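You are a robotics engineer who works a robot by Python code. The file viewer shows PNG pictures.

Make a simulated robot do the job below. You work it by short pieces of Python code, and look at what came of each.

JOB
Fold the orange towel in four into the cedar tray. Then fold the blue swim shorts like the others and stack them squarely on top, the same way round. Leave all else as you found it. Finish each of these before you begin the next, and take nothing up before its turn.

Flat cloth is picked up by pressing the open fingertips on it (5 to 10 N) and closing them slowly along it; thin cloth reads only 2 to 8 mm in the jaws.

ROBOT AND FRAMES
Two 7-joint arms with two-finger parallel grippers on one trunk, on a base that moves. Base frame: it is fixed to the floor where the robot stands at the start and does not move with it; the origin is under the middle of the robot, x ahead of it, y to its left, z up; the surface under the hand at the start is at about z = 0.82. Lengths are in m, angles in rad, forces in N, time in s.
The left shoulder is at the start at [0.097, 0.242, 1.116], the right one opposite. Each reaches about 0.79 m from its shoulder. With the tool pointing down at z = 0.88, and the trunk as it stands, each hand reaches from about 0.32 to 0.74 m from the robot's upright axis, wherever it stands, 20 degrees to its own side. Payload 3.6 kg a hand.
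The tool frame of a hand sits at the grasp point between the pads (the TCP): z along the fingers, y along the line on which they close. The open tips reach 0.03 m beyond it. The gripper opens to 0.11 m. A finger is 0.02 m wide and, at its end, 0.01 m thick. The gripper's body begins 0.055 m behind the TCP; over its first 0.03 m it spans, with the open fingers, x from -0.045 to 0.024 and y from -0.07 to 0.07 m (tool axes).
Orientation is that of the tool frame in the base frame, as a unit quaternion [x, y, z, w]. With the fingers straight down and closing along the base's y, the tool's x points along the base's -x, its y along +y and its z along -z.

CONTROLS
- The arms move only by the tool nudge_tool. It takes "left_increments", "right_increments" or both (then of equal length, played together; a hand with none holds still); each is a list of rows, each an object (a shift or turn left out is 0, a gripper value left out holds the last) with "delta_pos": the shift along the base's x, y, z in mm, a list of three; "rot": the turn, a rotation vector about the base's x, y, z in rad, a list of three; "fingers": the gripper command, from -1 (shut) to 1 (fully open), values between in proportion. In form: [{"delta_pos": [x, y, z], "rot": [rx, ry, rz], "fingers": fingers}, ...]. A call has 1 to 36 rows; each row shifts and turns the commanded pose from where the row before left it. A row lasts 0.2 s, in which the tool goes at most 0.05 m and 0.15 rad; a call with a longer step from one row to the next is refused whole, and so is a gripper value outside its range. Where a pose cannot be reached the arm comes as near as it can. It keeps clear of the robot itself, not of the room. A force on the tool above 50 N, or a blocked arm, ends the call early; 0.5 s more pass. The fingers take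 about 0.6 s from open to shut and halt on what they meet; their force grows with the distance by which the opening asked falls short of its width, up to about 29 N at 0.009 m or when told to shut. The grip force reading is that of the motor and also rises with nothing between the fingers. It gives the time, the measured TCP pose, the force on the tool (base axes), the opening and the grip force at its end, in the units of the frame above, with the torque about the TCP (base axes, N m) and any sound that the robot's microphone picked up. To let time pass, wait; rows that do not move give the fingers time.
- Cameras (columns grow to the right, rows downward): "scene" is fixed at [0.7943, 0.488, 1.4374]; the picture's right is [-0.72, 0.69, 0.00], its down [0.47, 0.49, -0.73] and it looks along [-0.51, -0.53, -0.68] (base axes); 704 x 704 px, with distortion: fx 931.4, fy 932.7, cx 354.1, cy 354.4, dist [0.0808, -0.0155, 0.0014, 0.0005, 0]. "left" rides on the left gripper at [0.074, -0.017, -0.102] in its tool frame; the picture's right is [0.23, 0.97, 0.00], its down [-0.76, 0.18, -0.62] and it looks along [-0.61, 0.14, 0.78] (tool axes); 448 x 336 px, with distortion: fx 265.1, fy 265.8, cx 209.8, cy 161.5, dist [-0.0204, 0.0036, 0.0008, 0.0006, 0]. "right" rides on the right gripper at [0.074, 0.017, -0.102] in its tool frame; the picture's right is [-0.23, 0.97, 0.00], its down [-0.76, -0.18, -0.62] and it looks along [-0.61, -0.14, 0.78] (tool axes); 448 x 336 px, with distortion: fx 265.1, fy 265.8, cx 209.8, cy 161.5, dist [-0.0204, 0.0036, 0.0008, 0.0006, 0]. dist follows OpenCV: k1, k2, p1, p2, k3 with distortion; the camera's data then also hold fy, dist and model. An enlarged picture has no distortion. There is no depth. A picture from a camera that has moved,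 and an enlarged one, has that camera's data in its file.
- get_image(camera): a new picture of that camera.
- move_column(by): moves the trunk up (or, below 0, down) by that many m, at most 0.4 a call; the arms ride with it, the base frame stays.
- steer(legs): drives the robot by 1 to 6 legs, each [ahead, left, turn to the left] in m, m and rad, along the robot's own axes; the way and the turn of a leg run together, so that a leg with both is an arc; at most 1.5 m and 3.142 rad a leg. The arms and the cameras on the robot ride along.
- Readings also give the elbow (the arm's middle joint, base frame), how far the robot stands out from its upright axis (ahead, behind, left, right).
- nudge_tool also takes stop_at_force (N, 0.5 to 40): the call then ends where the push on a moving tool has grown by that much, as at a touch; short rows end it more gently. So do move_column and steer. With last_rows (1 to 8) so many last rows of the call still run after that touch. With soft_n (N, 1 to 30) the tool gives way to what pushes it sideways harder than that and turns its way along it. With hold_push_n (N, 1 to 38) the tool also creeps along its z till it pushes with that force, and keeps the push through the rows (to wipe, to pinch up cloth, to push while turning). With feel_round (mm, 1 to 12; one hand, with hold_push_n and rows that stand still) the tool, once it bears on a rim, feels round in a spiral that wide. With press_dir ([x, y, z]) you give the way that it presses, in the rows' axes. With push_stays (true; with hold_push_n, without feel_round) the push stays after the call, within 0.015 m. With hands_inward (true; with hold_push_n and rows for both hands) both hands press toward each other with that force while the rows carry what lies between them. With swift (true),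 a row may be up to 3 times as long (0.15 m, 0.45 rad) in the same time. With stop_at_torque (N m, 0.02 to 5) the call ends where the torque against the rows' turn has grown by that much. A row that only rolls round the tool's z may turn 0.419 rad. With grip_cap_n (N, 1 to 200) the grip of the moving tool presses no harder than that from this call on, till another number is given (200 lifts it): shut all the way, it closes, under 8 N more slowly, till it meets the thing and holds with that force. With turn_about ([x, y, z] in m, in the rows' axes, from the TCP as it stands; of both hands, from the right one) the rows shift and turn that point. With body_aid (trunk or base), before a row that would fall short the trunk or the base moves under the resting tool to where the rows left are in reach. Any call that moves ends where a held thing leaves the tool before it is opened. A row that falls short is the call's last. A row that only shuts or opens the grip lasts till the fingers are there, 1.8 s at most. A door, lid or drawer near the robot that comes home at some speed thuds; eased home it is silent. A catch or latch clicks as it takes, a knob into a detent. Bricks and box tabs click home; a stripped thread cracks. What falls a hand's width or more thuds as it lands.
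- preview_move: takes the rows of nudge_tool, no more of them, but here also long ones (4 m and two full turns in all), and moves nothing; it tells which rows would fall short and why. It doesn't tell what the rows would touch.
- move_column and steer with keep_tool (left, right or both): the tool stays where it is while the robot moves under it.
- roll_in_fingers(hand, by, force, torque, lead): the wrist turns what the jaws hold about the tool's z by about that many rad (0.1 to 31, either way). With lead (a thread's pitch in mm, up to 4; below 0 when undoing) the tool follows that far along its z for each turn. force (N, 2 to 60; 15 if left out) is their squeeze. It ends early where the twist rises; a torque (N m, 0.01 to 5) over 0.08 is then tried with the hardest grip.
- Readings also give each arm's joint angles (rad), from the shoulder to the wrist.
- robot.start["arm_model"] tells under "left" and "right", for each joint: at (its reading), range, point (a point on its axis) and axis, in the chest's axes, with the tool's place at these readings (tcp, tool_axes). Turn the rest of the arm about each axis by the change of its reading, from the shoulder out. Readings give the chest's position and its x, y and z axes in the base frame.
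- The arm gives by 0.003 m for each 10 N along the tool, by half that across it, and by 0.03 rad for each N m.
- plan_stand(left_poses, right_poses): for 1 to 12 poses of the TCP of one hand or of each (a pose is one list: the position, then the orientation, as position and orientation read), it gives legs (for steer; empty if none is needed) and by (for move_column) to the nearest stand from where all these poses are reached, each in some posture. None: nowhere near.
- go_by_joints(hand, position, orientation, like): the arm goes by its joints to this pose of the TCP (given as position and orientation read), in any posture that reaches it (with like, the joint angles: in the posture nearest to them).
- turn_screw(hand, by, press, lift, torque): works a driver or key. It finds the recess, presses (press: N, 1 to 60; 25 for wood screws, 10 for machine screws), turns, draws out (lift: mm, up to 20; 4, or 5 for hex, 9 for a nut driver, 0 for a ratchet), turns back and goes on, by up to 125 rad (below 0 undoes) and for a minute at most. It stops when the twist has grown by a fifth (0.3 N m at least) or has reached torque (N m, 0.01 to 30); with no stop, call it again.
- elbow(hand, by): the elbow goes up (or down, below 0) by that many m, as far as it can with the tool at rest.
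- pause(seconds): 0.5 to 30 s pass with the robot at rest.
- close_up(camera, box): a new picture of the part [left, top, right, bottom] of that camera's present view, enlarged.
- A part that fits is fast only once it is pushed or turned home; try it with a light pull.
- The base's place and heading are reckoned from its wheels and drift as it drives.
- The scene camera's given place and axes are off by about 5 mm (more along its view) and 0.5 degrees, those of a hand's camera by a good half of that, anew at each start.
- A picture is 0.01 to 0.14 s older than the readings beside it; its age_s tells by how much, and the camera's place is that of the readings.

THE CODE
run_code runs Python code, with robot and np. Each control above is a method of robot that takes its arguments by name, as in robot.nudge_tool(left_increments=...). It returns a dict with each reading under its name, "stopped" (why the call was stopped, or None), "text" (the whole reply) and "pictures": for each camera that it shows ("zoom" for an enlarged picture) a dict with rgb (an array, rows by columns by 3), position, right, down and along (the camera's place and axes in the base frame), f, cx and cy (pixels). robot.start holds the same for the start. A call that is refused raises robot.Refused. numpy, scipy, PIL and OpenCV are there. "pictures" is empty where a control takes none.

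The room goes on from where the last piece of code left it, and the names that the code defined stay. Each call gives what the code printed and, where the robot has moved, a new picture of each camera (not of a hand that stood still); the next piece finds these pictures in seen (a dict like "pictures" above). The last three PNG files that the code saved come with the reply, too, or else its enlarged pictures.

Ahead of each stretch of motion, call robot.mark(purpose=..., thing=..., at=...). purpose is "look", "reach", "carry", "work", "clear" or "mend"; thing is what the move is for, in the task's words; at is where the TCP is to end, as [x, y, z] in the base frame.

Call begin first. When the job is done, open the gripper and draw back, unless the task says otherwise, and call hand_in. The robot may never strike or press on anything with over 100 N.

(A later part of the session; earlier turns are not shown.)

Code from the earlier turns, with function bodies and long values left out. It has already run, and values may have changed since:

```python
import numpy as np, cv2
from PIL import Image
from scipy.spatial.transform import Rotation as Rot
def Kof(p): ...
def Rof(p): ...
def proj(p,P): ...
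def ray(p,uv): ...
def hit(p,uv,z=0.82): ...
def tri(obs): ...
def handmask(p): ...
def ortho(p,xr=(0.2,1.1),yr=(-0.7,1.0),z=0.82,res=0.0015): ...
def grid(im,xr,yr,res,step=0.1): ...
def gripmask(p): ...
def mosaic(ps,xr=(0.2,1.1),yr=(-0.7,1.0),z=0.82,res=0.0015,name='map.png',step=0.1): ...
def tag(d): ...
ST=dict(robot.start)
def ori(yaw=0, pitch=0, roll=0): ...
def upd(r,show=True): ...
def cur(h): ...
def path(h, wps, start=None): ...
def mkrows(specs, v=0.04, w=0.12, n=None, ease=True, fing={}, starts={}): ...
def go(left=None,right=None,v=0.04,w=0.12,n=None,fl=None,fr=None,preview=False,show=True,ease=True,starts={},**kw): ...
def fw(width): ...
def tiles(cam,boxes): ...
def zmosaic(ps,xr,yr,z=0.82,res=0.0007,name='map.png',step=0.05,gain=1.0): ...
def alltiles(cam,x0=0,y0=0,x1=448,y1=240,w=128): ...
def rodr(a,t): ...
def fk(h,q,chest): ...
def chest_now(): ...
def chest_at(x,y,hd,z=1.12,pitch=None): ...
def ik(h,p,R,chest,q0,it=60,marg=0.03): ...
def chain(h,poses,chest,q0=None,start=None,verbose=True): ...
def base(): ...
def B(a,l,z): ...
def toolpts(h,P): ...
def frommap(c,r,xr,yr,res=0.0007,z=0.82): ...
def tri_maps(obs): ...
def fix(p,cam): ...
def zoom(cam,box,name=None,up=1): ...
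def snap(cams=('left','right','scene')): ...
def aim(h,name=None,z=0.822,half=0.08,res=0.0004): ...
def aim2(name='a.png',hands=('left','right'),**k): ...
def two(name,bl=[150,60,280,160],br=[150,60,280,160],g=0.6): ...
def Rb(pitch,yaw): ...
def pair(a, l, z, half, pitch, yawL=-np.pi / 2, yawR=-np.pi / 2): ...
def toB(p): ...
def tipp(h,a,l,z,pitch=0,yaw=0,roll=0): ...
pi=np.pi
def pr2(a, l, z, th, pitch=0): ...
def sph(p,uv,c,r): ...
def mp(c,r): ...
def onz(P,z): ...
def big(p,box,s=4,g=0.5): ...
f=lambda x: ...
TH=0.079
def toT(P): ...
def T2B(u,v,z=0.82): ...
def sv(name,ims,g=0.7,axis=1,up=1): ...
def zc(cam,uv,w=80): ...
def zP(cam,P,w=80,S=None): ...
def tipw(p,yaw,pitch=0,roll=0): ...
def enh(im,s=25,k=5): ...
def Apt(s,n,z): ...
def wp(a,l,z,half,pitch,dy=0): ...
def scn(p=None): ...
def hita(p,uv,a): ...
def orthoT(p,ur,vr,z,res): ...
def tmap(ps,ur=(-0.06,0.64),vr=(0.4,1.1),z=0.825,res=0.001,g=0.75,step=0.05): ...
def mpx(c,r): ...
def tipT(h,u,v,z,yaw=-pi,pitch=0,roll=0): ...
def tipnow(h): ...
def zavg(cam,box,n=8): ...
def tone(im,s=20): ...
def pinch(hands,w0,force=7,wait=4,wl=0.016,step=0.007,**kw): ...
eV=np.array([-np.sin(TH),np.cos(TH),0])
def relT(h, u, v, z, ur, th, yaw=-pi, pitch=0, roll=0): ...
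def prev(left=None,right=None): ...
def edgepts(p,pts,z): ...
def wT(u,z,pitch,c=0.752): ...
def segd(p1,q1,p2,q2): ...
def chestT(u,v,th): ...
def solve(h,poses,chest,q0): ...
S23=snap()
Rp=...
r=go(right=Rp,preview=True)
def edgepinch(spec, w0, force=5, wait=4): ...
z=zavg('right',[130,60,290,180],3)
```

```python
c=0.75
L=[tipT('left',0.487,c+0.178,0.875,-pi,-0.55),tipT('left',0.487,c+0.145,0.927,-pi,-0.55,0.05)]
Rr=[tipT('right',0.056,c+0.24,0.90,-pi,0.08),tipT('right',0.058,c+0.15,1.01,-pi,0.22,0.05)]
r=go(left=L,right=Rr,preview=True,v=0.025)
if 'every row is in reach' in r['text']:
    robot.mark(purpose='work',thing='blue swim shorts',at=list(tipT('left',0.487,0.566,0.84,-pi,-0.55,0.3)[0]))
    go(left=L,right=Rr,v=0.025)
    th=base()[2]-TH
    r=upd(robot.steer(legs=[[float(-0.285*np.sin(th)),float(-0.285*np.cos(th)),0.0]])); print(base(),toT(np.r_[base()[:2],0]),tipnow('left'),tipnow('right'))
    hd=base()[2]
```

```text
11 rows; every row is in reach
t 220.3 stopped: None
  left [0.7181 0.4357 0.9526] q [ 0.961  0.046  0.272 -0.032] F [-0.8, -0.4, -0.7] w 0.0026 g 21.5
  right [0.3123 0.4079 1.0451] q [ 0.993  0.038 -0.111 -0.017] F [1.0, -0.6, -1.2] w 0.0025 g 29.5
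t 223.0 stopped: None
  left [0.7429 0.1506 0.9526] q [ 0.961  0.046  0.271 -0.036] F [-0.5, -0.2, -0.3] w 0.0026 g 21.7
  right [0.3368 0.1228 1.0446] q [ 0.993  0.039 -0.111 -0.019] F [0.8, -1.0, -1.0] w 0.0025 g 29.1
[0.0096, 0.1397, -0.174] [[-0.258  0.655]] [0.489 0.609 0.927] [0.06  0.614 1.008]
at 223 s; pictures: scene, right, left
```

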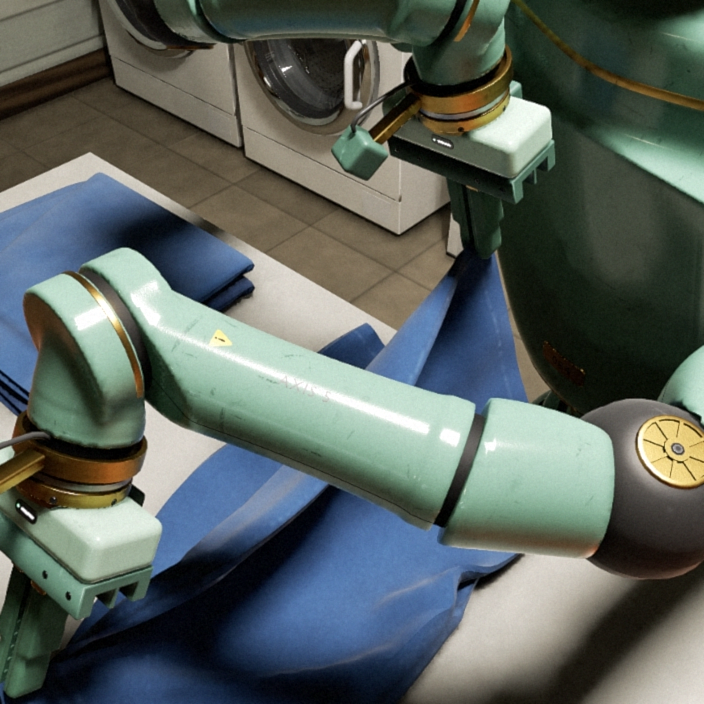

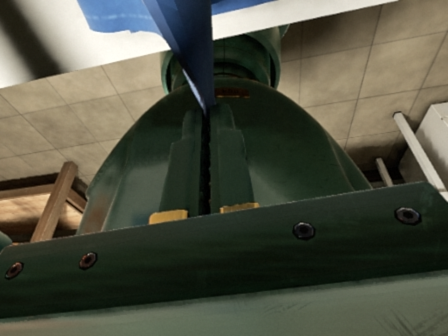

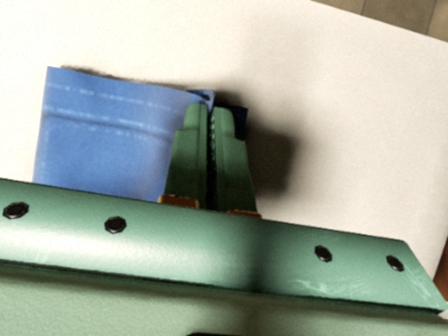

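```python
S24=snap()
print('lower waist corner',toT(hit(S24['left'],[[248,108],[214,91]],0.83)),'fold',toT(hit(S24['left'],[[48,67]],0.84)))
print('table edge',edgepts(S24['right'],[(20,80),(100,62),(330,13)],0.827))
L=[tipT('left',0.488,0.583,0.89,-pi,-0.55,0.15),tipT('left',0.487,0.570,0.852,-pi,-0.55,0.25)]
Rr=[tipT('right',0.057,0.53,0.94,-pi,0.17,0.2),tipT('right',0.056,0.497,0.856,-pi,0.1,0.33)]
r=go(left=L,right=Rr,preview=True,v=0.022)
if 'every row is in reach' in r['text']:
    go(left=L,right=Rr,v=0.022); print(tipnow('left'),tipnow('right'))
    S25=snap()
    sv('a.png',[tone(zavg('left',[20,30,300,215],2)['rgb'],40),tone(zavg('right',[20,0,320,220],2)['rgb'],40)],g=1,up=1.5)
    Image.fromarray(tmap([scn(S25['scene'])],z=0.83)).save('b.png')
```

```text
lower waist corner [[0.513 0.567]
 [0.521 0.602]] fold [[0.506 0.744]]
table edge [[0.014 0.883]
 [0.013 0.764]
 [0.011 0.491]]
11 rows; every row is in reach
t 225.8 stopped: None
  left [0.7443 0.1048 0.8768] q [ 0.952  0.07   0.266 -0.132] F [-0.3, -0.2, 0.0] w 0.0026 g 21.5
  right [ 0.338  -0.0026  0.8912] q [ 0.985  0.032 -0.054 -0.161] F [0.7, -1.0, -0.4] w 0.0025 g 29.1
[0.487 0.57  0.852] [0.055 0.497 0.856]
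at 226 s; pictures: scene, right, left, a.png, b.png
```

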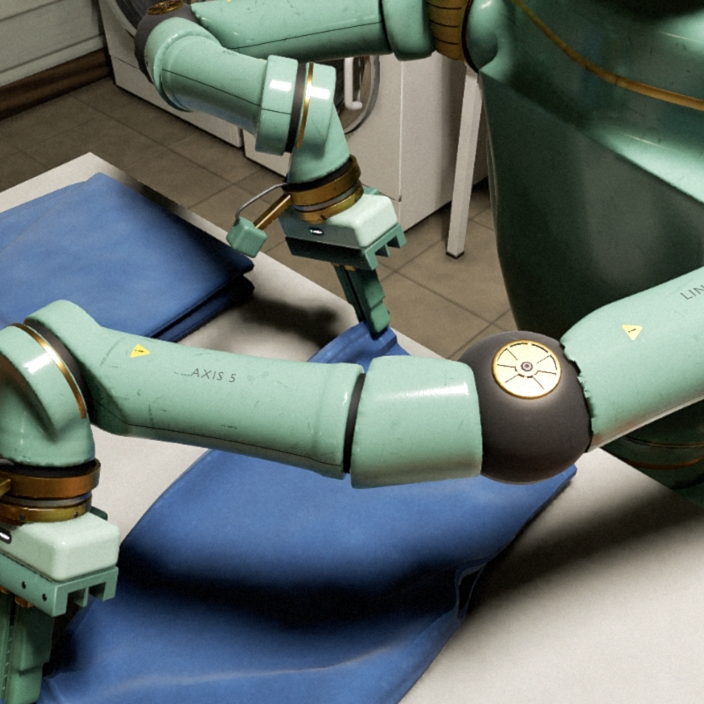

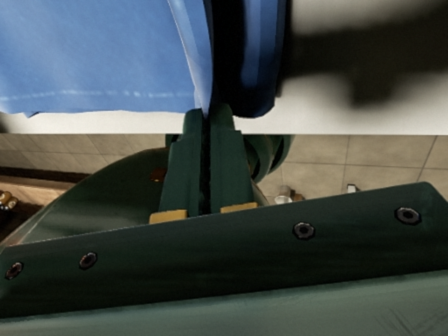

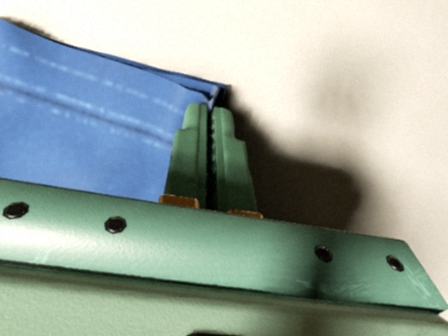

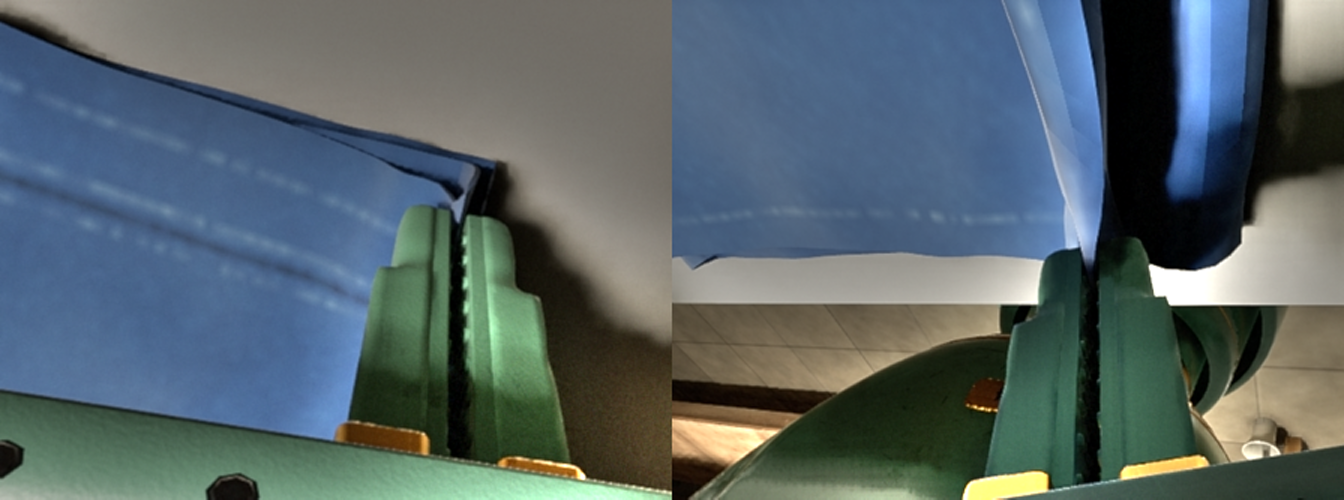

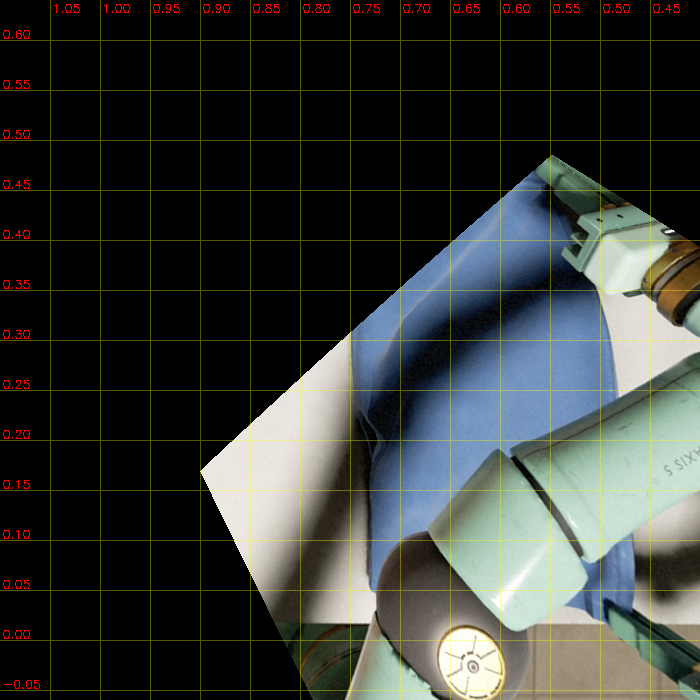

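```python
go(left=[tipT('left',0.491,0.567,0.840,-pi,-0.55,0.25)],right=[tipT('right',0.055,0.488,0.842,-pi,0.1,0.35)],n=2,show=False)
robot.mark(purpose='clear',thing='blue swim shorts',at=list(tipT('left',0.3,0.74,1.05,-pi/2)[0]))
rows=[{'fingers':fw(0.024)},{}]
upd(robot.nudge_tool(left_increments=rows,right_increments=rows))
L=[tipT('left',0.47,0.558,0.885,-pi,-0.52,0.22),tipT('left',0.40,0.66,1.0,-0.78*pi,-0.25,0.05),tipT('left',0.27,0.76,1.07,-pi/2,0,0)]
Rr=[tipT('right',0.058,0.472,0.887,-pi,0.1,0.32),tipT('right',0.13,0.46,1.0,-1.22*pi,0.05,0.1),tipT('right',0.25,0.46,1.07,-1.5*pi,0,0)]
r=go(left=L,right=Rr,preview=True)
if 'every row is in reach' in r['text']:
    go(left=L,right=Rr,fl=(fw(0.07),0.4),fr=(fw(0.07),0.4))
    print(ST['left_joint angles'],ST['right_joint angles'])
    S26=snap()
    TL26=alltiles('left',0,0,448,240,w=160);TR26=alltiles('right',0,0,448,240,w=160)
    Image.fromarray(np.hstack([tmap(T,(-0.02,0.55),(0.42,0.80),z=zz,res=0.0008) for T,zz in((TL26,0.83),(TR26,0.837),([scn(S26['scene'])],0.83))])).save('a.png')
```

```text
t 227.5 stopped: None
  left [0.7487 0.1033 0.8654] q [ 0.953  0.074  0.262 -0.13 ] F [0.0, -0.4, 0.2] w 0.0237 g 0.0
  right [ 0.3393 -0.0122  0.8771] q [ 0.983  0.028 -0.058 -0.17 ] F [0.9, -0.8, -0.5] w 0.0237 g 0.0
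17 rows; every row is in reach
t 231.4 stopped: None
  left [0.528  0.2861 1.0998] q [0.678 0.735 0.004 0.   ] F [0.5, -0.1, -0.6] w 0.0698 g 0.1
  right [ 0.5317 -0.0138  1.1069] q [ 0.735 -0.678  0.001 -0.001] F [0.6, 0.0, -0.6] w 0.0698 g 0.0
[2.627, 0.763, -1.923, 1.749, 2.861, -2.096, 0.314] [2.246, 0.276, -1.443, 1.312, -2.161, 2.417, 1.513]
at 231 s; pictures: scene, right, left, a.png
```

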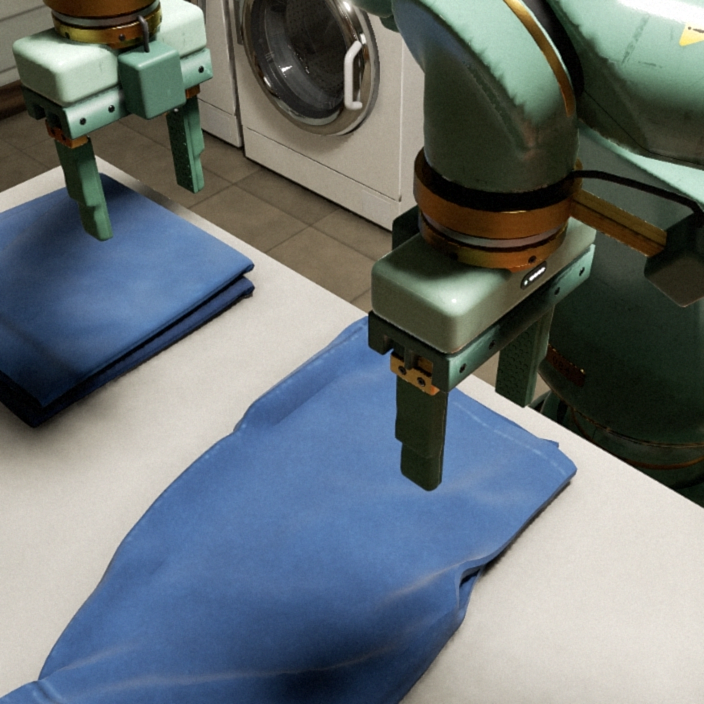

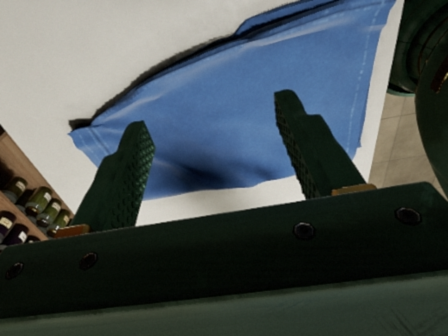

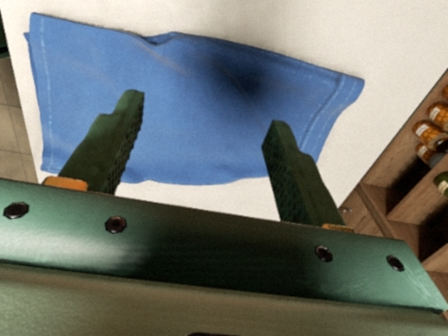

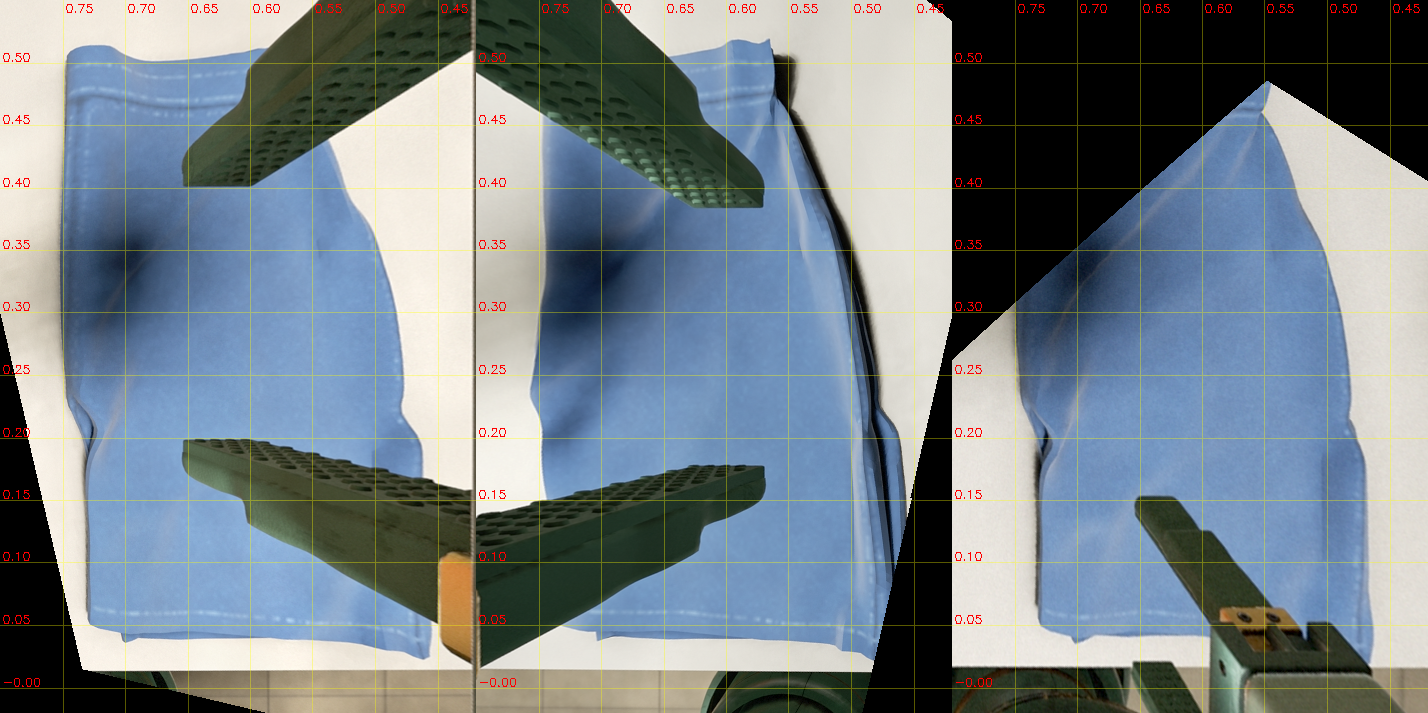

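```python
L=[tipT('left',0.245,0.715,0.93,-pi/2),tipT('left',0.238,0.705,0.858,-pi/2)]
Rr=[tipT('right',0.242,0.515,0.93,-1.5*pi),tipT('right',0.238,0.524,0.858,-1.5*pi)]
r=go(left=L,right=Rr,preview=True)
if 'every row is in reach' in r['text']:
    robot.mark(purpose='reach',thing='blue swim shorts',at=list(tipT('left',0.238,0.705,0.826,-pi/2)[0]))
    go(left=L,right=Rr); print(tipnow('left'),tipnow('right'),ST['left_joint angles'],ST['right_joint angles'])
    TL27=alltiles('left',0,0,448,220,w=200);TR27=alltiles('right',0,0,448,220,w=200)
    Image.fromarray(np.hstack([tmap(T,(0.1,0.4),(0.44,0.80),z=zz,res=0.0006,g=0.5,step=0.02) for T,zz in((TL27,0.83),(TR27,0.837))])).save('a.png')
```

```text
8 rows; every row is in reach
t 233.4 stopped: None
  left [0.5005 0.2282 0.8872] q [ 0.679  0.734  0.    -0.001] F [-0.5, 0.2, -0.1] w 0.0698 g 0.1
  right [0.5155 0.0486 0.8948] q [ 0.736 -0.678  0.     0.001] F [0.5, -0.2, -0.3] w 0.0698 g 0.1
[0.238 0.704 0.857] [0.239 0.524 0.858] [2.149, 0.716, -1.925, 2.047, 2.192, -1.599, 0.424] [1.744, 0.22, -1.412, 1.59, -2.389, 2.119, 1.948]
at 233 s; pictures: scene, right, left, a.png
```

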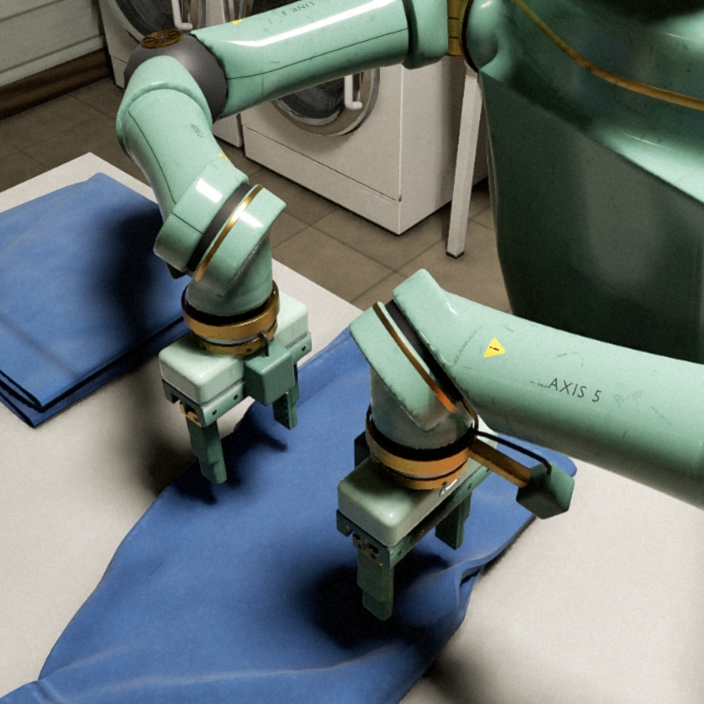

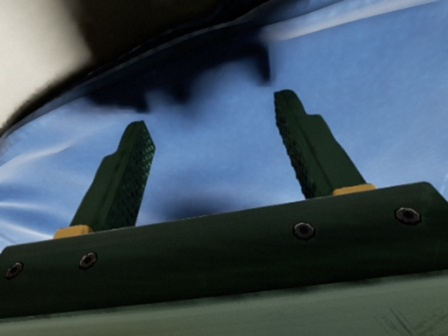

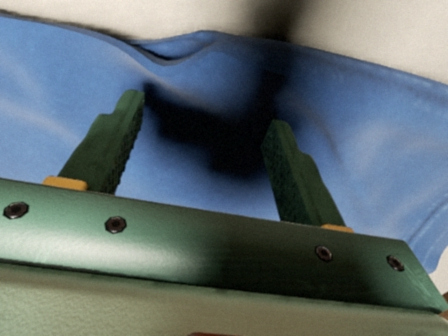

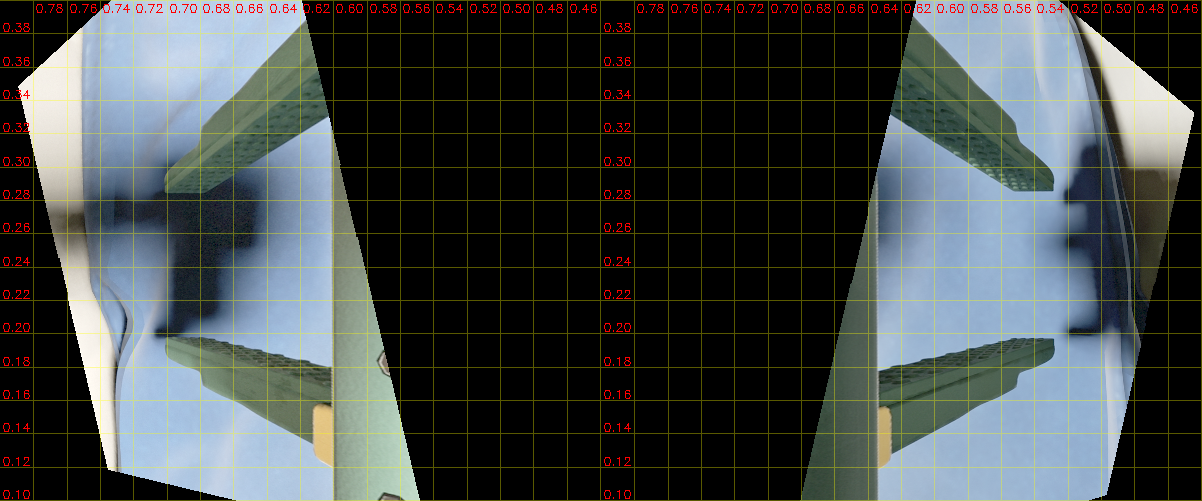

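```python
go(left=[tipT('left',0.238,0.703,0.836,-pi/2)],right=[tipT('right',0.238,0.523,0.836,-1.5*pi)],n=2,show=False)
pinch(('left','right'),0.07,force=8,wait=5,wl=0.024,step=0.0075); print(tipnow('left'),tipnow('right'))
sv('a.png',[tone(zavg('left',[110,10,310,160],2)['rgb'],40),tone(zavg('right',[110,10,310,160],2)['rgb'],40)],g=1,up=1.5)
```

```text
t 238.7 stopped: None
  left [0.5002 0.2269 0.8567] q [ 0.678  0.735 -0.002  0.006] F [0.3, -1.1, 10.6] w 0.0121 g 25.6
  right [0.5136 0.0475 0.8592] q [ 0.734 -0.679  0.002 -0.002] F [1.8, 1.0, 7.7] w 0.0129 g 29.0
[0.238 0.703 0.827] [0.237 0.523 0.822]
at 239 s; pictures: scene, right, left, a.png
```

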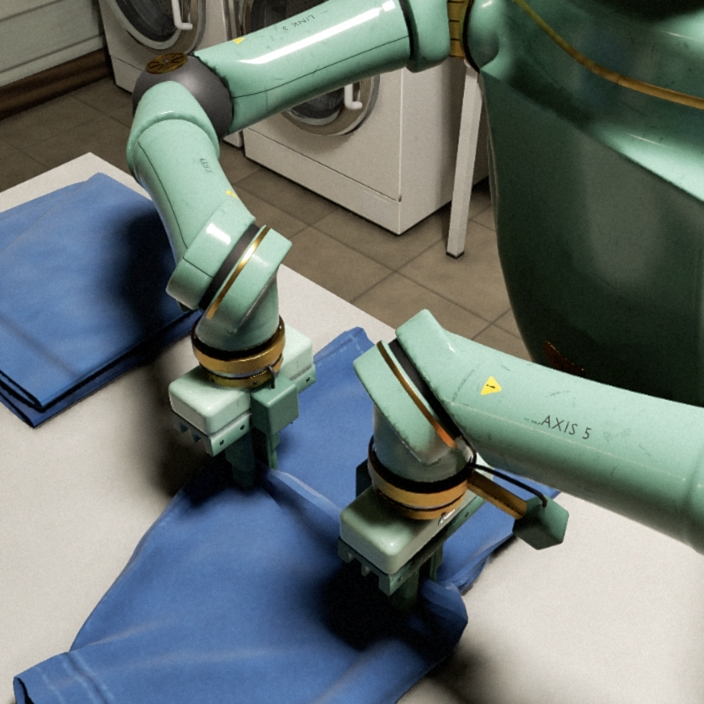

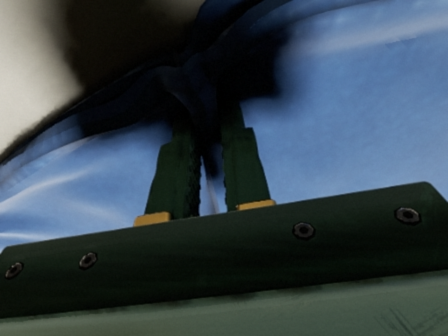

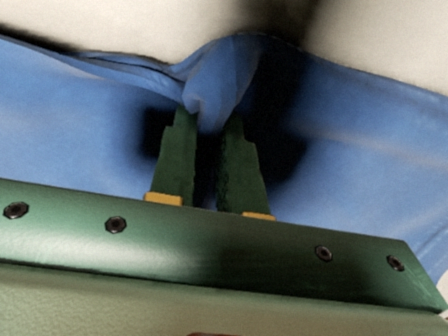

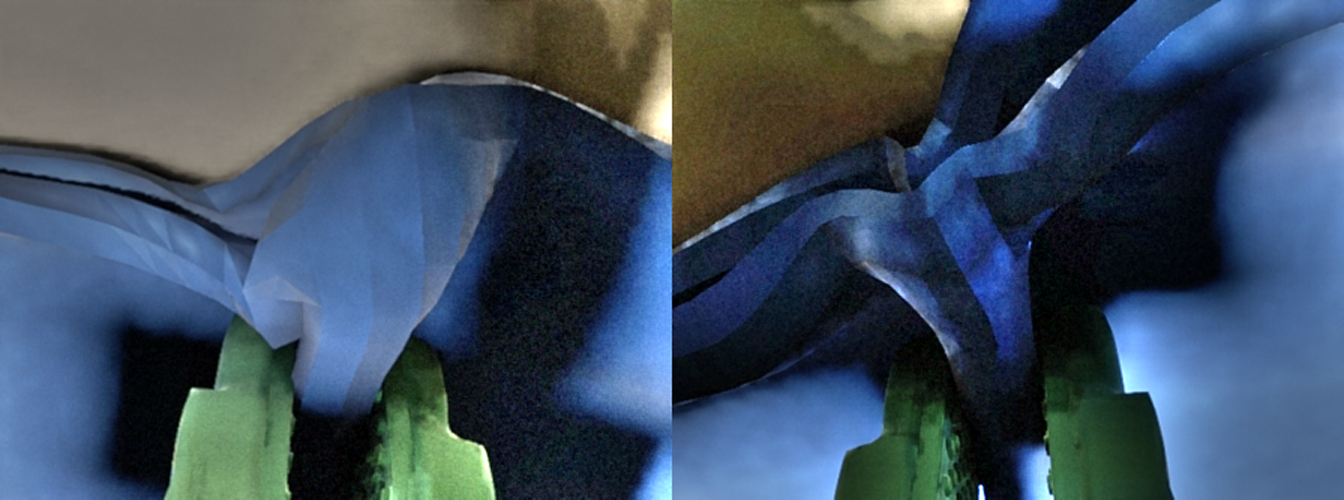

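```python
ZOFF={'left':0.0,'right':0.004}
half=0.0905
def pT(u,v,z,pitch=0,th=0):
    d=np.array([-np.sin(th),np.cos(th)])*half; o=[]
    for h,s,yw in(('left',1,-pi/2),('right',-1,-1.5*pi)):
        R=Rot.from_euler('z',TH+th)*Rot.from_euler('y',pitch)*ori(yw); o.append((T2B(u+s*d[0],v+s*d[1],z+ZOFF[h])-R.apply([0,0,0.03]),R))
    return o
th=base()[2]-TH
W=[pT(0.238,0.613,0.89),pT(0.245,0.605,1.0,-0.05,-0.03),pT(0.265,0.56,1.10,-0.2,th*0.7),pT(0.275,0.52,1.135,-0.3,th)]
r=go(left=[w[0] for w in W],right=[w[1] for w in W],preview=True,v=0.025)
if 'every row is in reach' in r['text']:
    robot.mark(purpose='work',thing='blue swim shorts',at=list(W[-1][0][0]))
    go(left=[w[0] for w in W],right=[w[1] for w in W],v=0.025)
    print(ST['left_joint angles'],ST['right_joint angles'])
    S28=snap(); Image.fromarray(np.clip((S28['scene']['rgb']/255.)**0.5*255,0,255).astype(np.uint8)).save('c.png')
```

```text
16 rows; every row is in reach
t 242.4 stopped: None
  left [0.5591 0.1381 1.1582] q [0.758 0.635 0.097 0.109] F [-0.6, -1.4, -1.3] w 0.0101 g 20.6
  right [ 0.5276 -0.0406  1.1635] q [-0.636  0.757 -0.115  0.098] F [0.6, 2.4, -1.4] w 0.0091 g 29.6
[2.546, 0.37, -1.695, 1.473, 2.621, -2.018, 0.185] [2.335, 0.386, -1.367, 1.484, -2.293, 2.367, 1.829]
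at 244 s; pictures: scene, right, left, c.png
```

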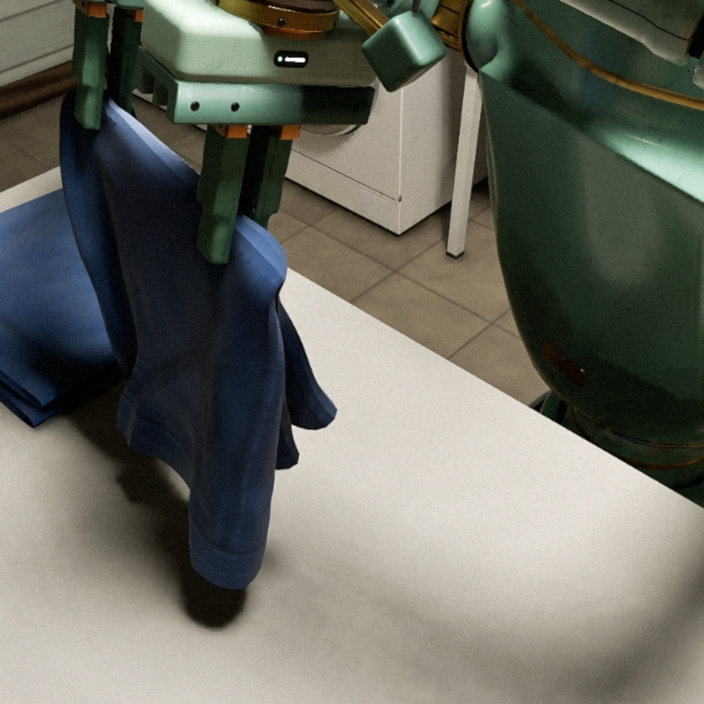

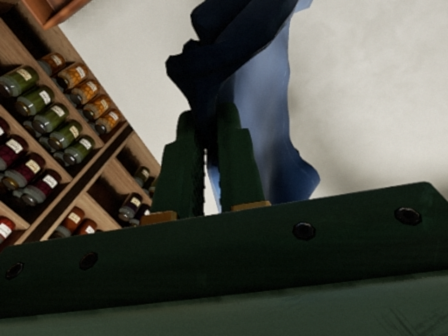

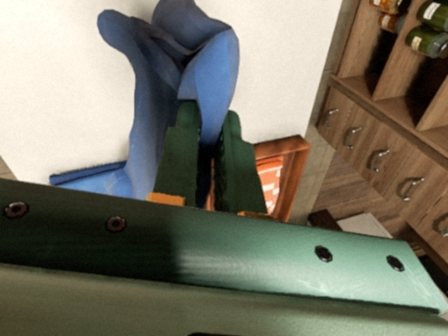

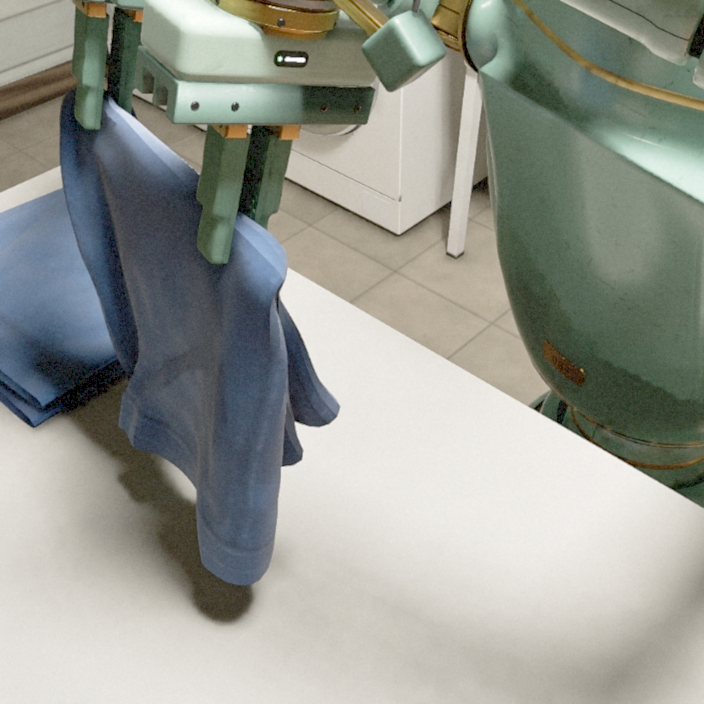

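```python
p0=toT(np.r_[base()[:2],0])[0]; th=base()[2]-TH; d=np.array([-0.365,0.205])-p0; m=th/2
leg=[float(d[0]*np.cos(m)+d[1]*np.sin(m)),float(-d[0]*np.sin(m)+d[1]*np.cos(m)),float(-th)]
robot.mark(purpose='carry',thing='blue swim shorts',at=list(pT(0.07,0.2,0.87,-0.4)[0][0]))
r=upd(robot.steer(legs=[leg])); hd=base()[2]; print(base(),toT(np.r_[base()[:2],0]),tipnow('left'),tipnow('right'))
S29=snap()
Image.fromarray(np.hstack([tmap([p],(-0.02,0.45),(-0.05,0.40),z=zz,res=0.001,g=0.6) for p,zz in((S29['left'],0.845),(S29['right'],0.849),(scn(S29['scene']),0.845))])).save('a.png')
```

```text
t 248.2 stopped: None
  left [ 0.4766 -0.178   1.1581] q [0.671 0.727 0.11  0.096] F [0.0, -1.0, -1.0] w 0.0101 g 20.0
  right [ 0.4915 -0.3585  1.1632] q [ 0.727 -0.671  0.101 -0.111] F [-0.1, 1.5, -1.4] w 0.0092 g 29.1
[-0.0545, -0.3097, 0.088] [[-0.358  0.212]] [0.191 0.302 1.129] [0.192 0.12  1.131]
at 249 s; pictures: scene, right, left, a.png
```

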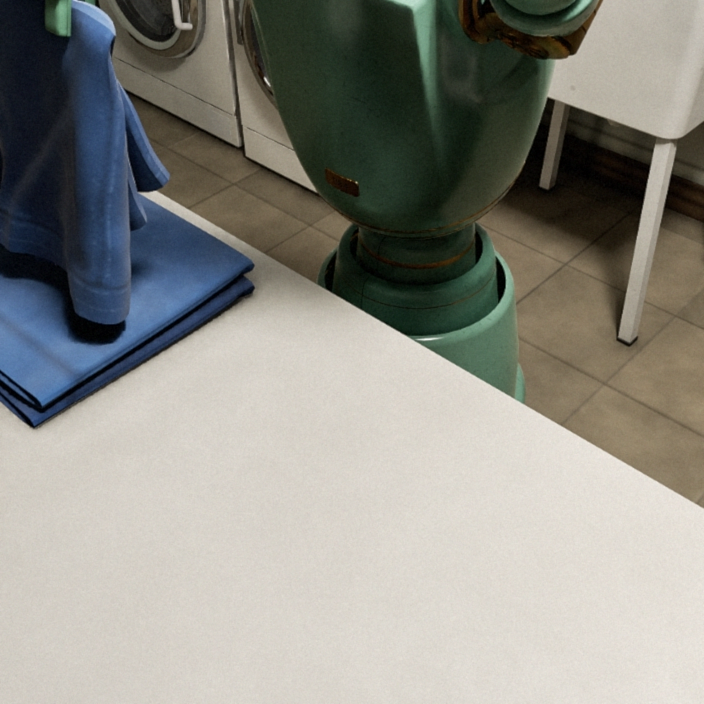

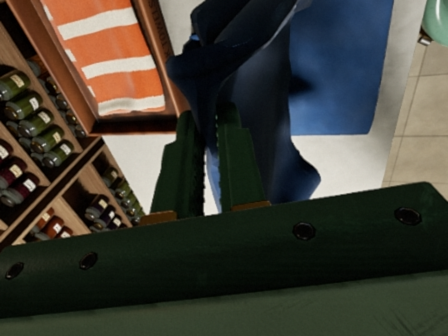

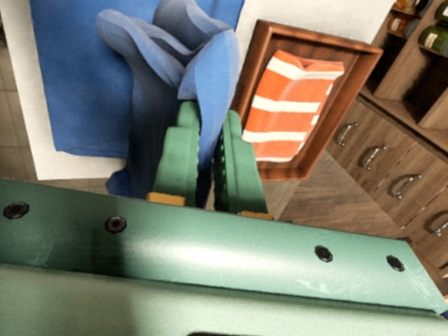

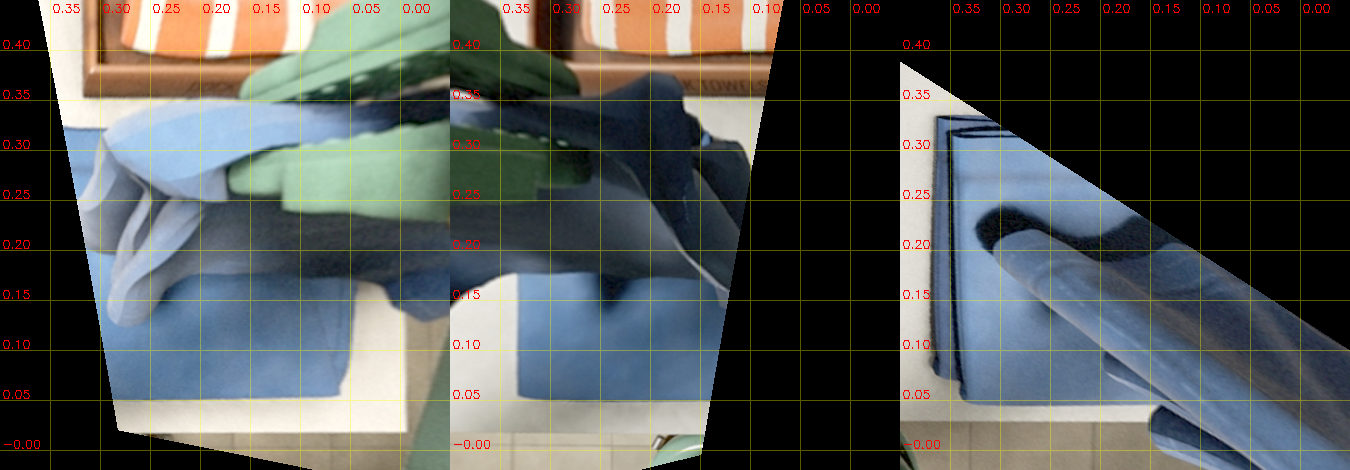

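```python
print('near leg inner',[toT(tri([(S29['left'],[103,18]),(S29['right'],[320,180])])[0]),tri([(S29['left'],[103,18]),(S29['right'],[320,180])])])
print('near leg outer',[toT(tri([(S29['left'],[107,185]),(S29['right'],[311,3])])[0]),tri([(S29['left'],[107,185]),(S29['right'],[311,3])])])
VC=0.196; YS=0.012
W=[pT(0.26,0.2,1.135,-0.6,YS),pT(0.325,VC,1.125,-0.9,YS)]
full=W+[pT(0.32,VC,1.08,-0.9,YS),pT(0.28,VC,1.01,-0.9,YS),pT(0.2,VC,0.985,-0.75,YS),pT(0.12,VC,0.925,-0.6,YS),pT(0.076,VC,0.867,-0.5,YS)]
r=go(left=[w[0] for w in full],right=[w[1] for w in full],preview=True,v=0.025)
if 'every row is in reach' in r['text']:
    go(left=[w[0] for w in W],right=[w[1] for w in W],v=0.02,w=0.07)
    S30=snap(); sv('a.png',[S30['left']['rgb'],S30['right']['rgb']],g=0.55,up=1.6)
```

```text
near leg inner [array([[0.131, 0.313]]), (array([ 0.42480457, -0.17062328,  0.9815186 ]), [0.0034537517396345868, 0.003453751739634464])]
near leg outer [array([[0.138, 0.102]]), (array([ 0.44866739, -0.37974511,  0.97532845]), [0.001385020535048912, 0.0013850205350489557])]
22 rows; every row is in reach
t 252.1 stopped: None
  left [ 0.5958 -0.1833  1.1437] q [0.607 0.666 0.321 0.292] F [-0.5, -0.6, -1.6] w 0.0105 g 20.8
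  right [ 0.6122 -0.3635  1.1473] q [ 0.665 -0.608  0.294 -0.319] F [-0.8, 3.2, -1.1] w 0.0059 g 21.4
at 254 s; pictures: scene, right, left, a.png
```

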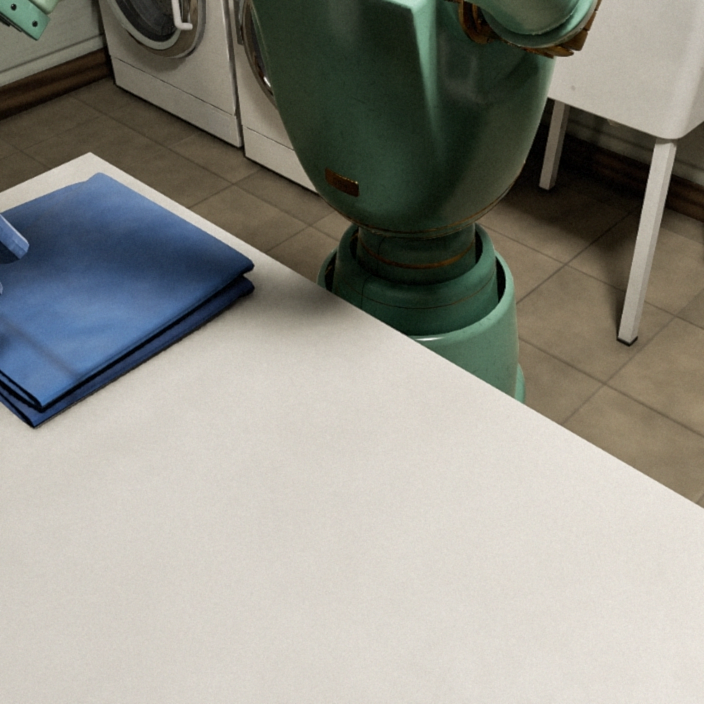

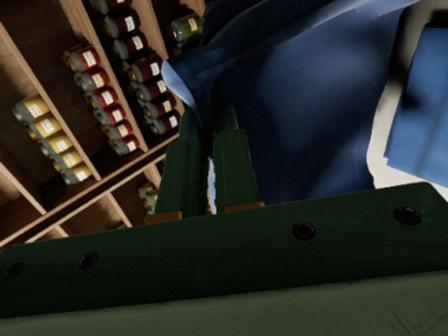

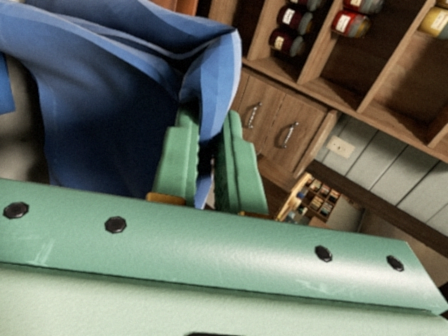

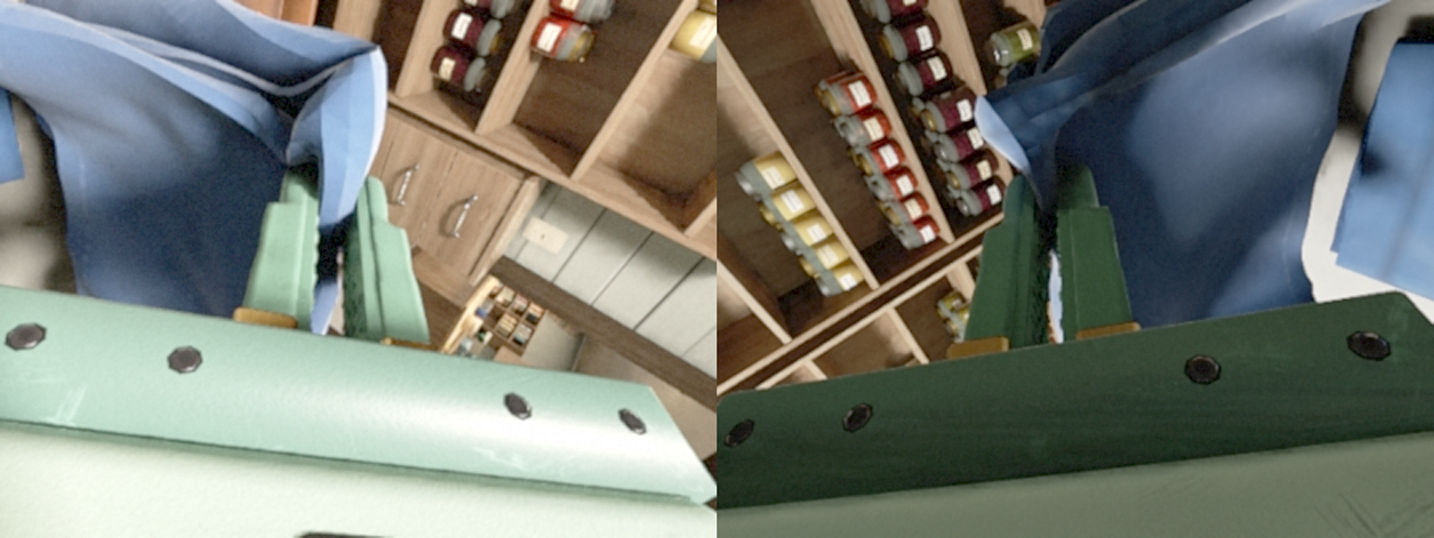

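```python
sv('a.png',[tone(zavg('right',[140,0,340,150],3)['rgb'],50),tone(zavg('right',[248,0,448,150],3)['rgb'],50)],g=1,up=1.5)
sv('b.png',[tone(S28['right']['rgb'][:170,140:340],25),tone(S29['right']['rgb'][:170,140:340],25),tone(S30['right']['rgb'][:170,140:340],25)],g=1,up=2.4)
sv('c.png',[zoom('scene',[0,180,130,310])['rgb']],g=0.6)
print('near leg inner',toT(hita(scn(S30['scene']),[[27,250]],0.62)))
```

```text
near leg inner [[0.256 0.28 ]]
at 254 s; pictures: a.png, b.png, c.png
```

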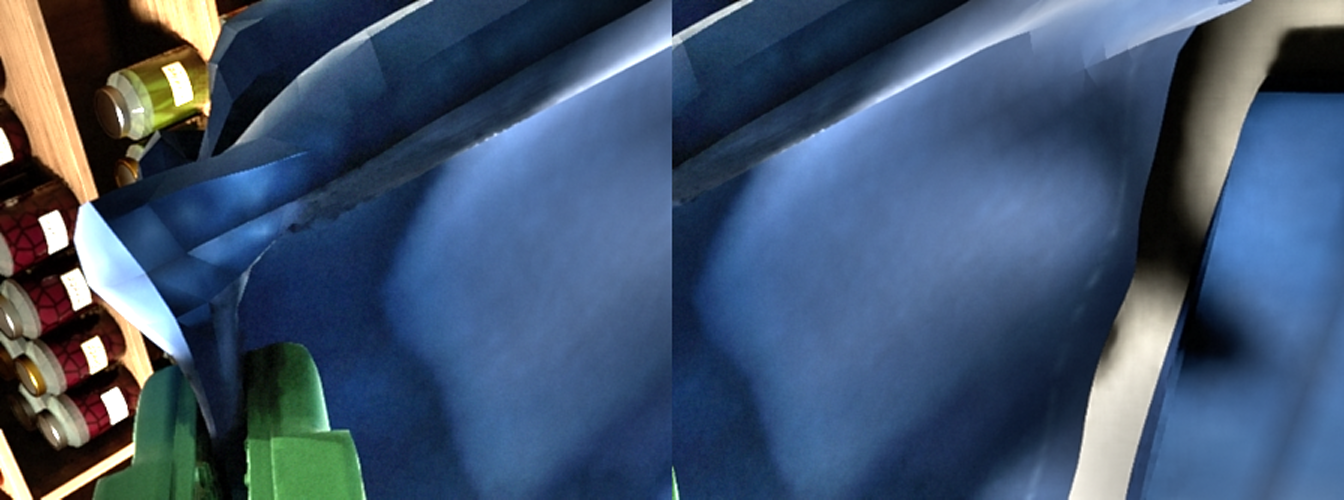

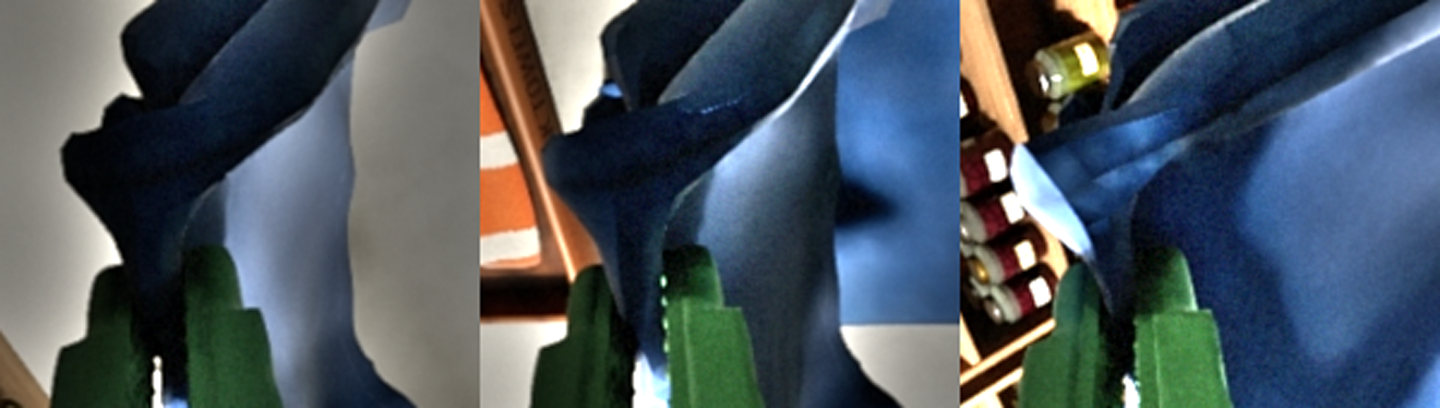

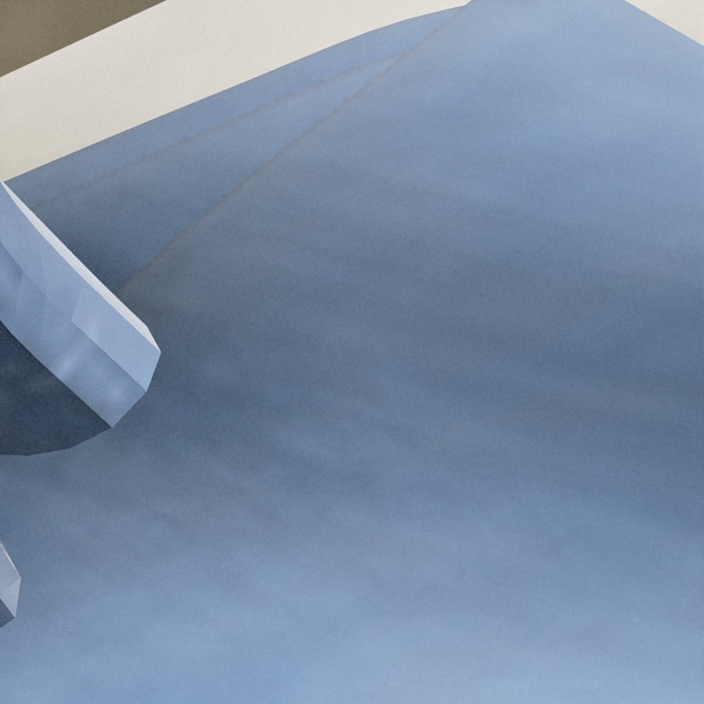

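```python
W=[pT(0.325,VC,1.10,-0.9,YS),pT(0.305,VC,1.082,-0.9,YS),pT(0.284,VC,1.035,-0.9,YS),pT(0.266,VC,1.008,-0.88,YS),pT(0.20,VC,0.988,-0.76,YS),pT(0.135,VC,0.94,-0.62,YS),pT(0.095,VC,0.895,-0.54,YS),pT(0.08,VC,0.878,-0.5,YS)]
robot.mark(purpose='carry',thing='blue swim shorts',at=list(W[-1][0][0]))
go(left=[w[0] for w in W],right=[w[1] for w in W],v=0.02,w=0.08)
print(tipnow('left'),tipnow('right'),ST['left_joint angles'],ST['right_joint angles'],ST['left_elbow'],ST['right_elbow'])
S31=snap(); sv('a.png',[S31['left']['rgb'],S31['right']['rgb']],g=0.55,up=1.6)
sv('c.png',[zoom('scene',[0,120,320,440])['rgb']],g=0.6)
```

```text
t 258.9 stopped: None
  left [ 0.3601 -0.2018  0.9048] q [0.654 0.715 0.181 0.168] F [0.7, -0.5, 0.2] w 0.0103 g 20.5
  right [ 0.3773 -0.3826  0.9092] q [ 0.714 -0.654  0.167 -0.185] F [1.4, 1.8, 0.0] w 0.0057 g 21.1
[0.078 0.287 0.878] [0.081 0.105 0.879] [2.222, 0.391, -1.911, 2.389, 1.717, -1.667, 0.984] [1.941, 0.599, -1.655, 2.464, -2.681, 1.998, 2.775] [0.309, 0.058, 1.1759] [0.364, -0.6689, 1.099]
at 259 s; pictures: scene, right, left, a.png, c.png
```

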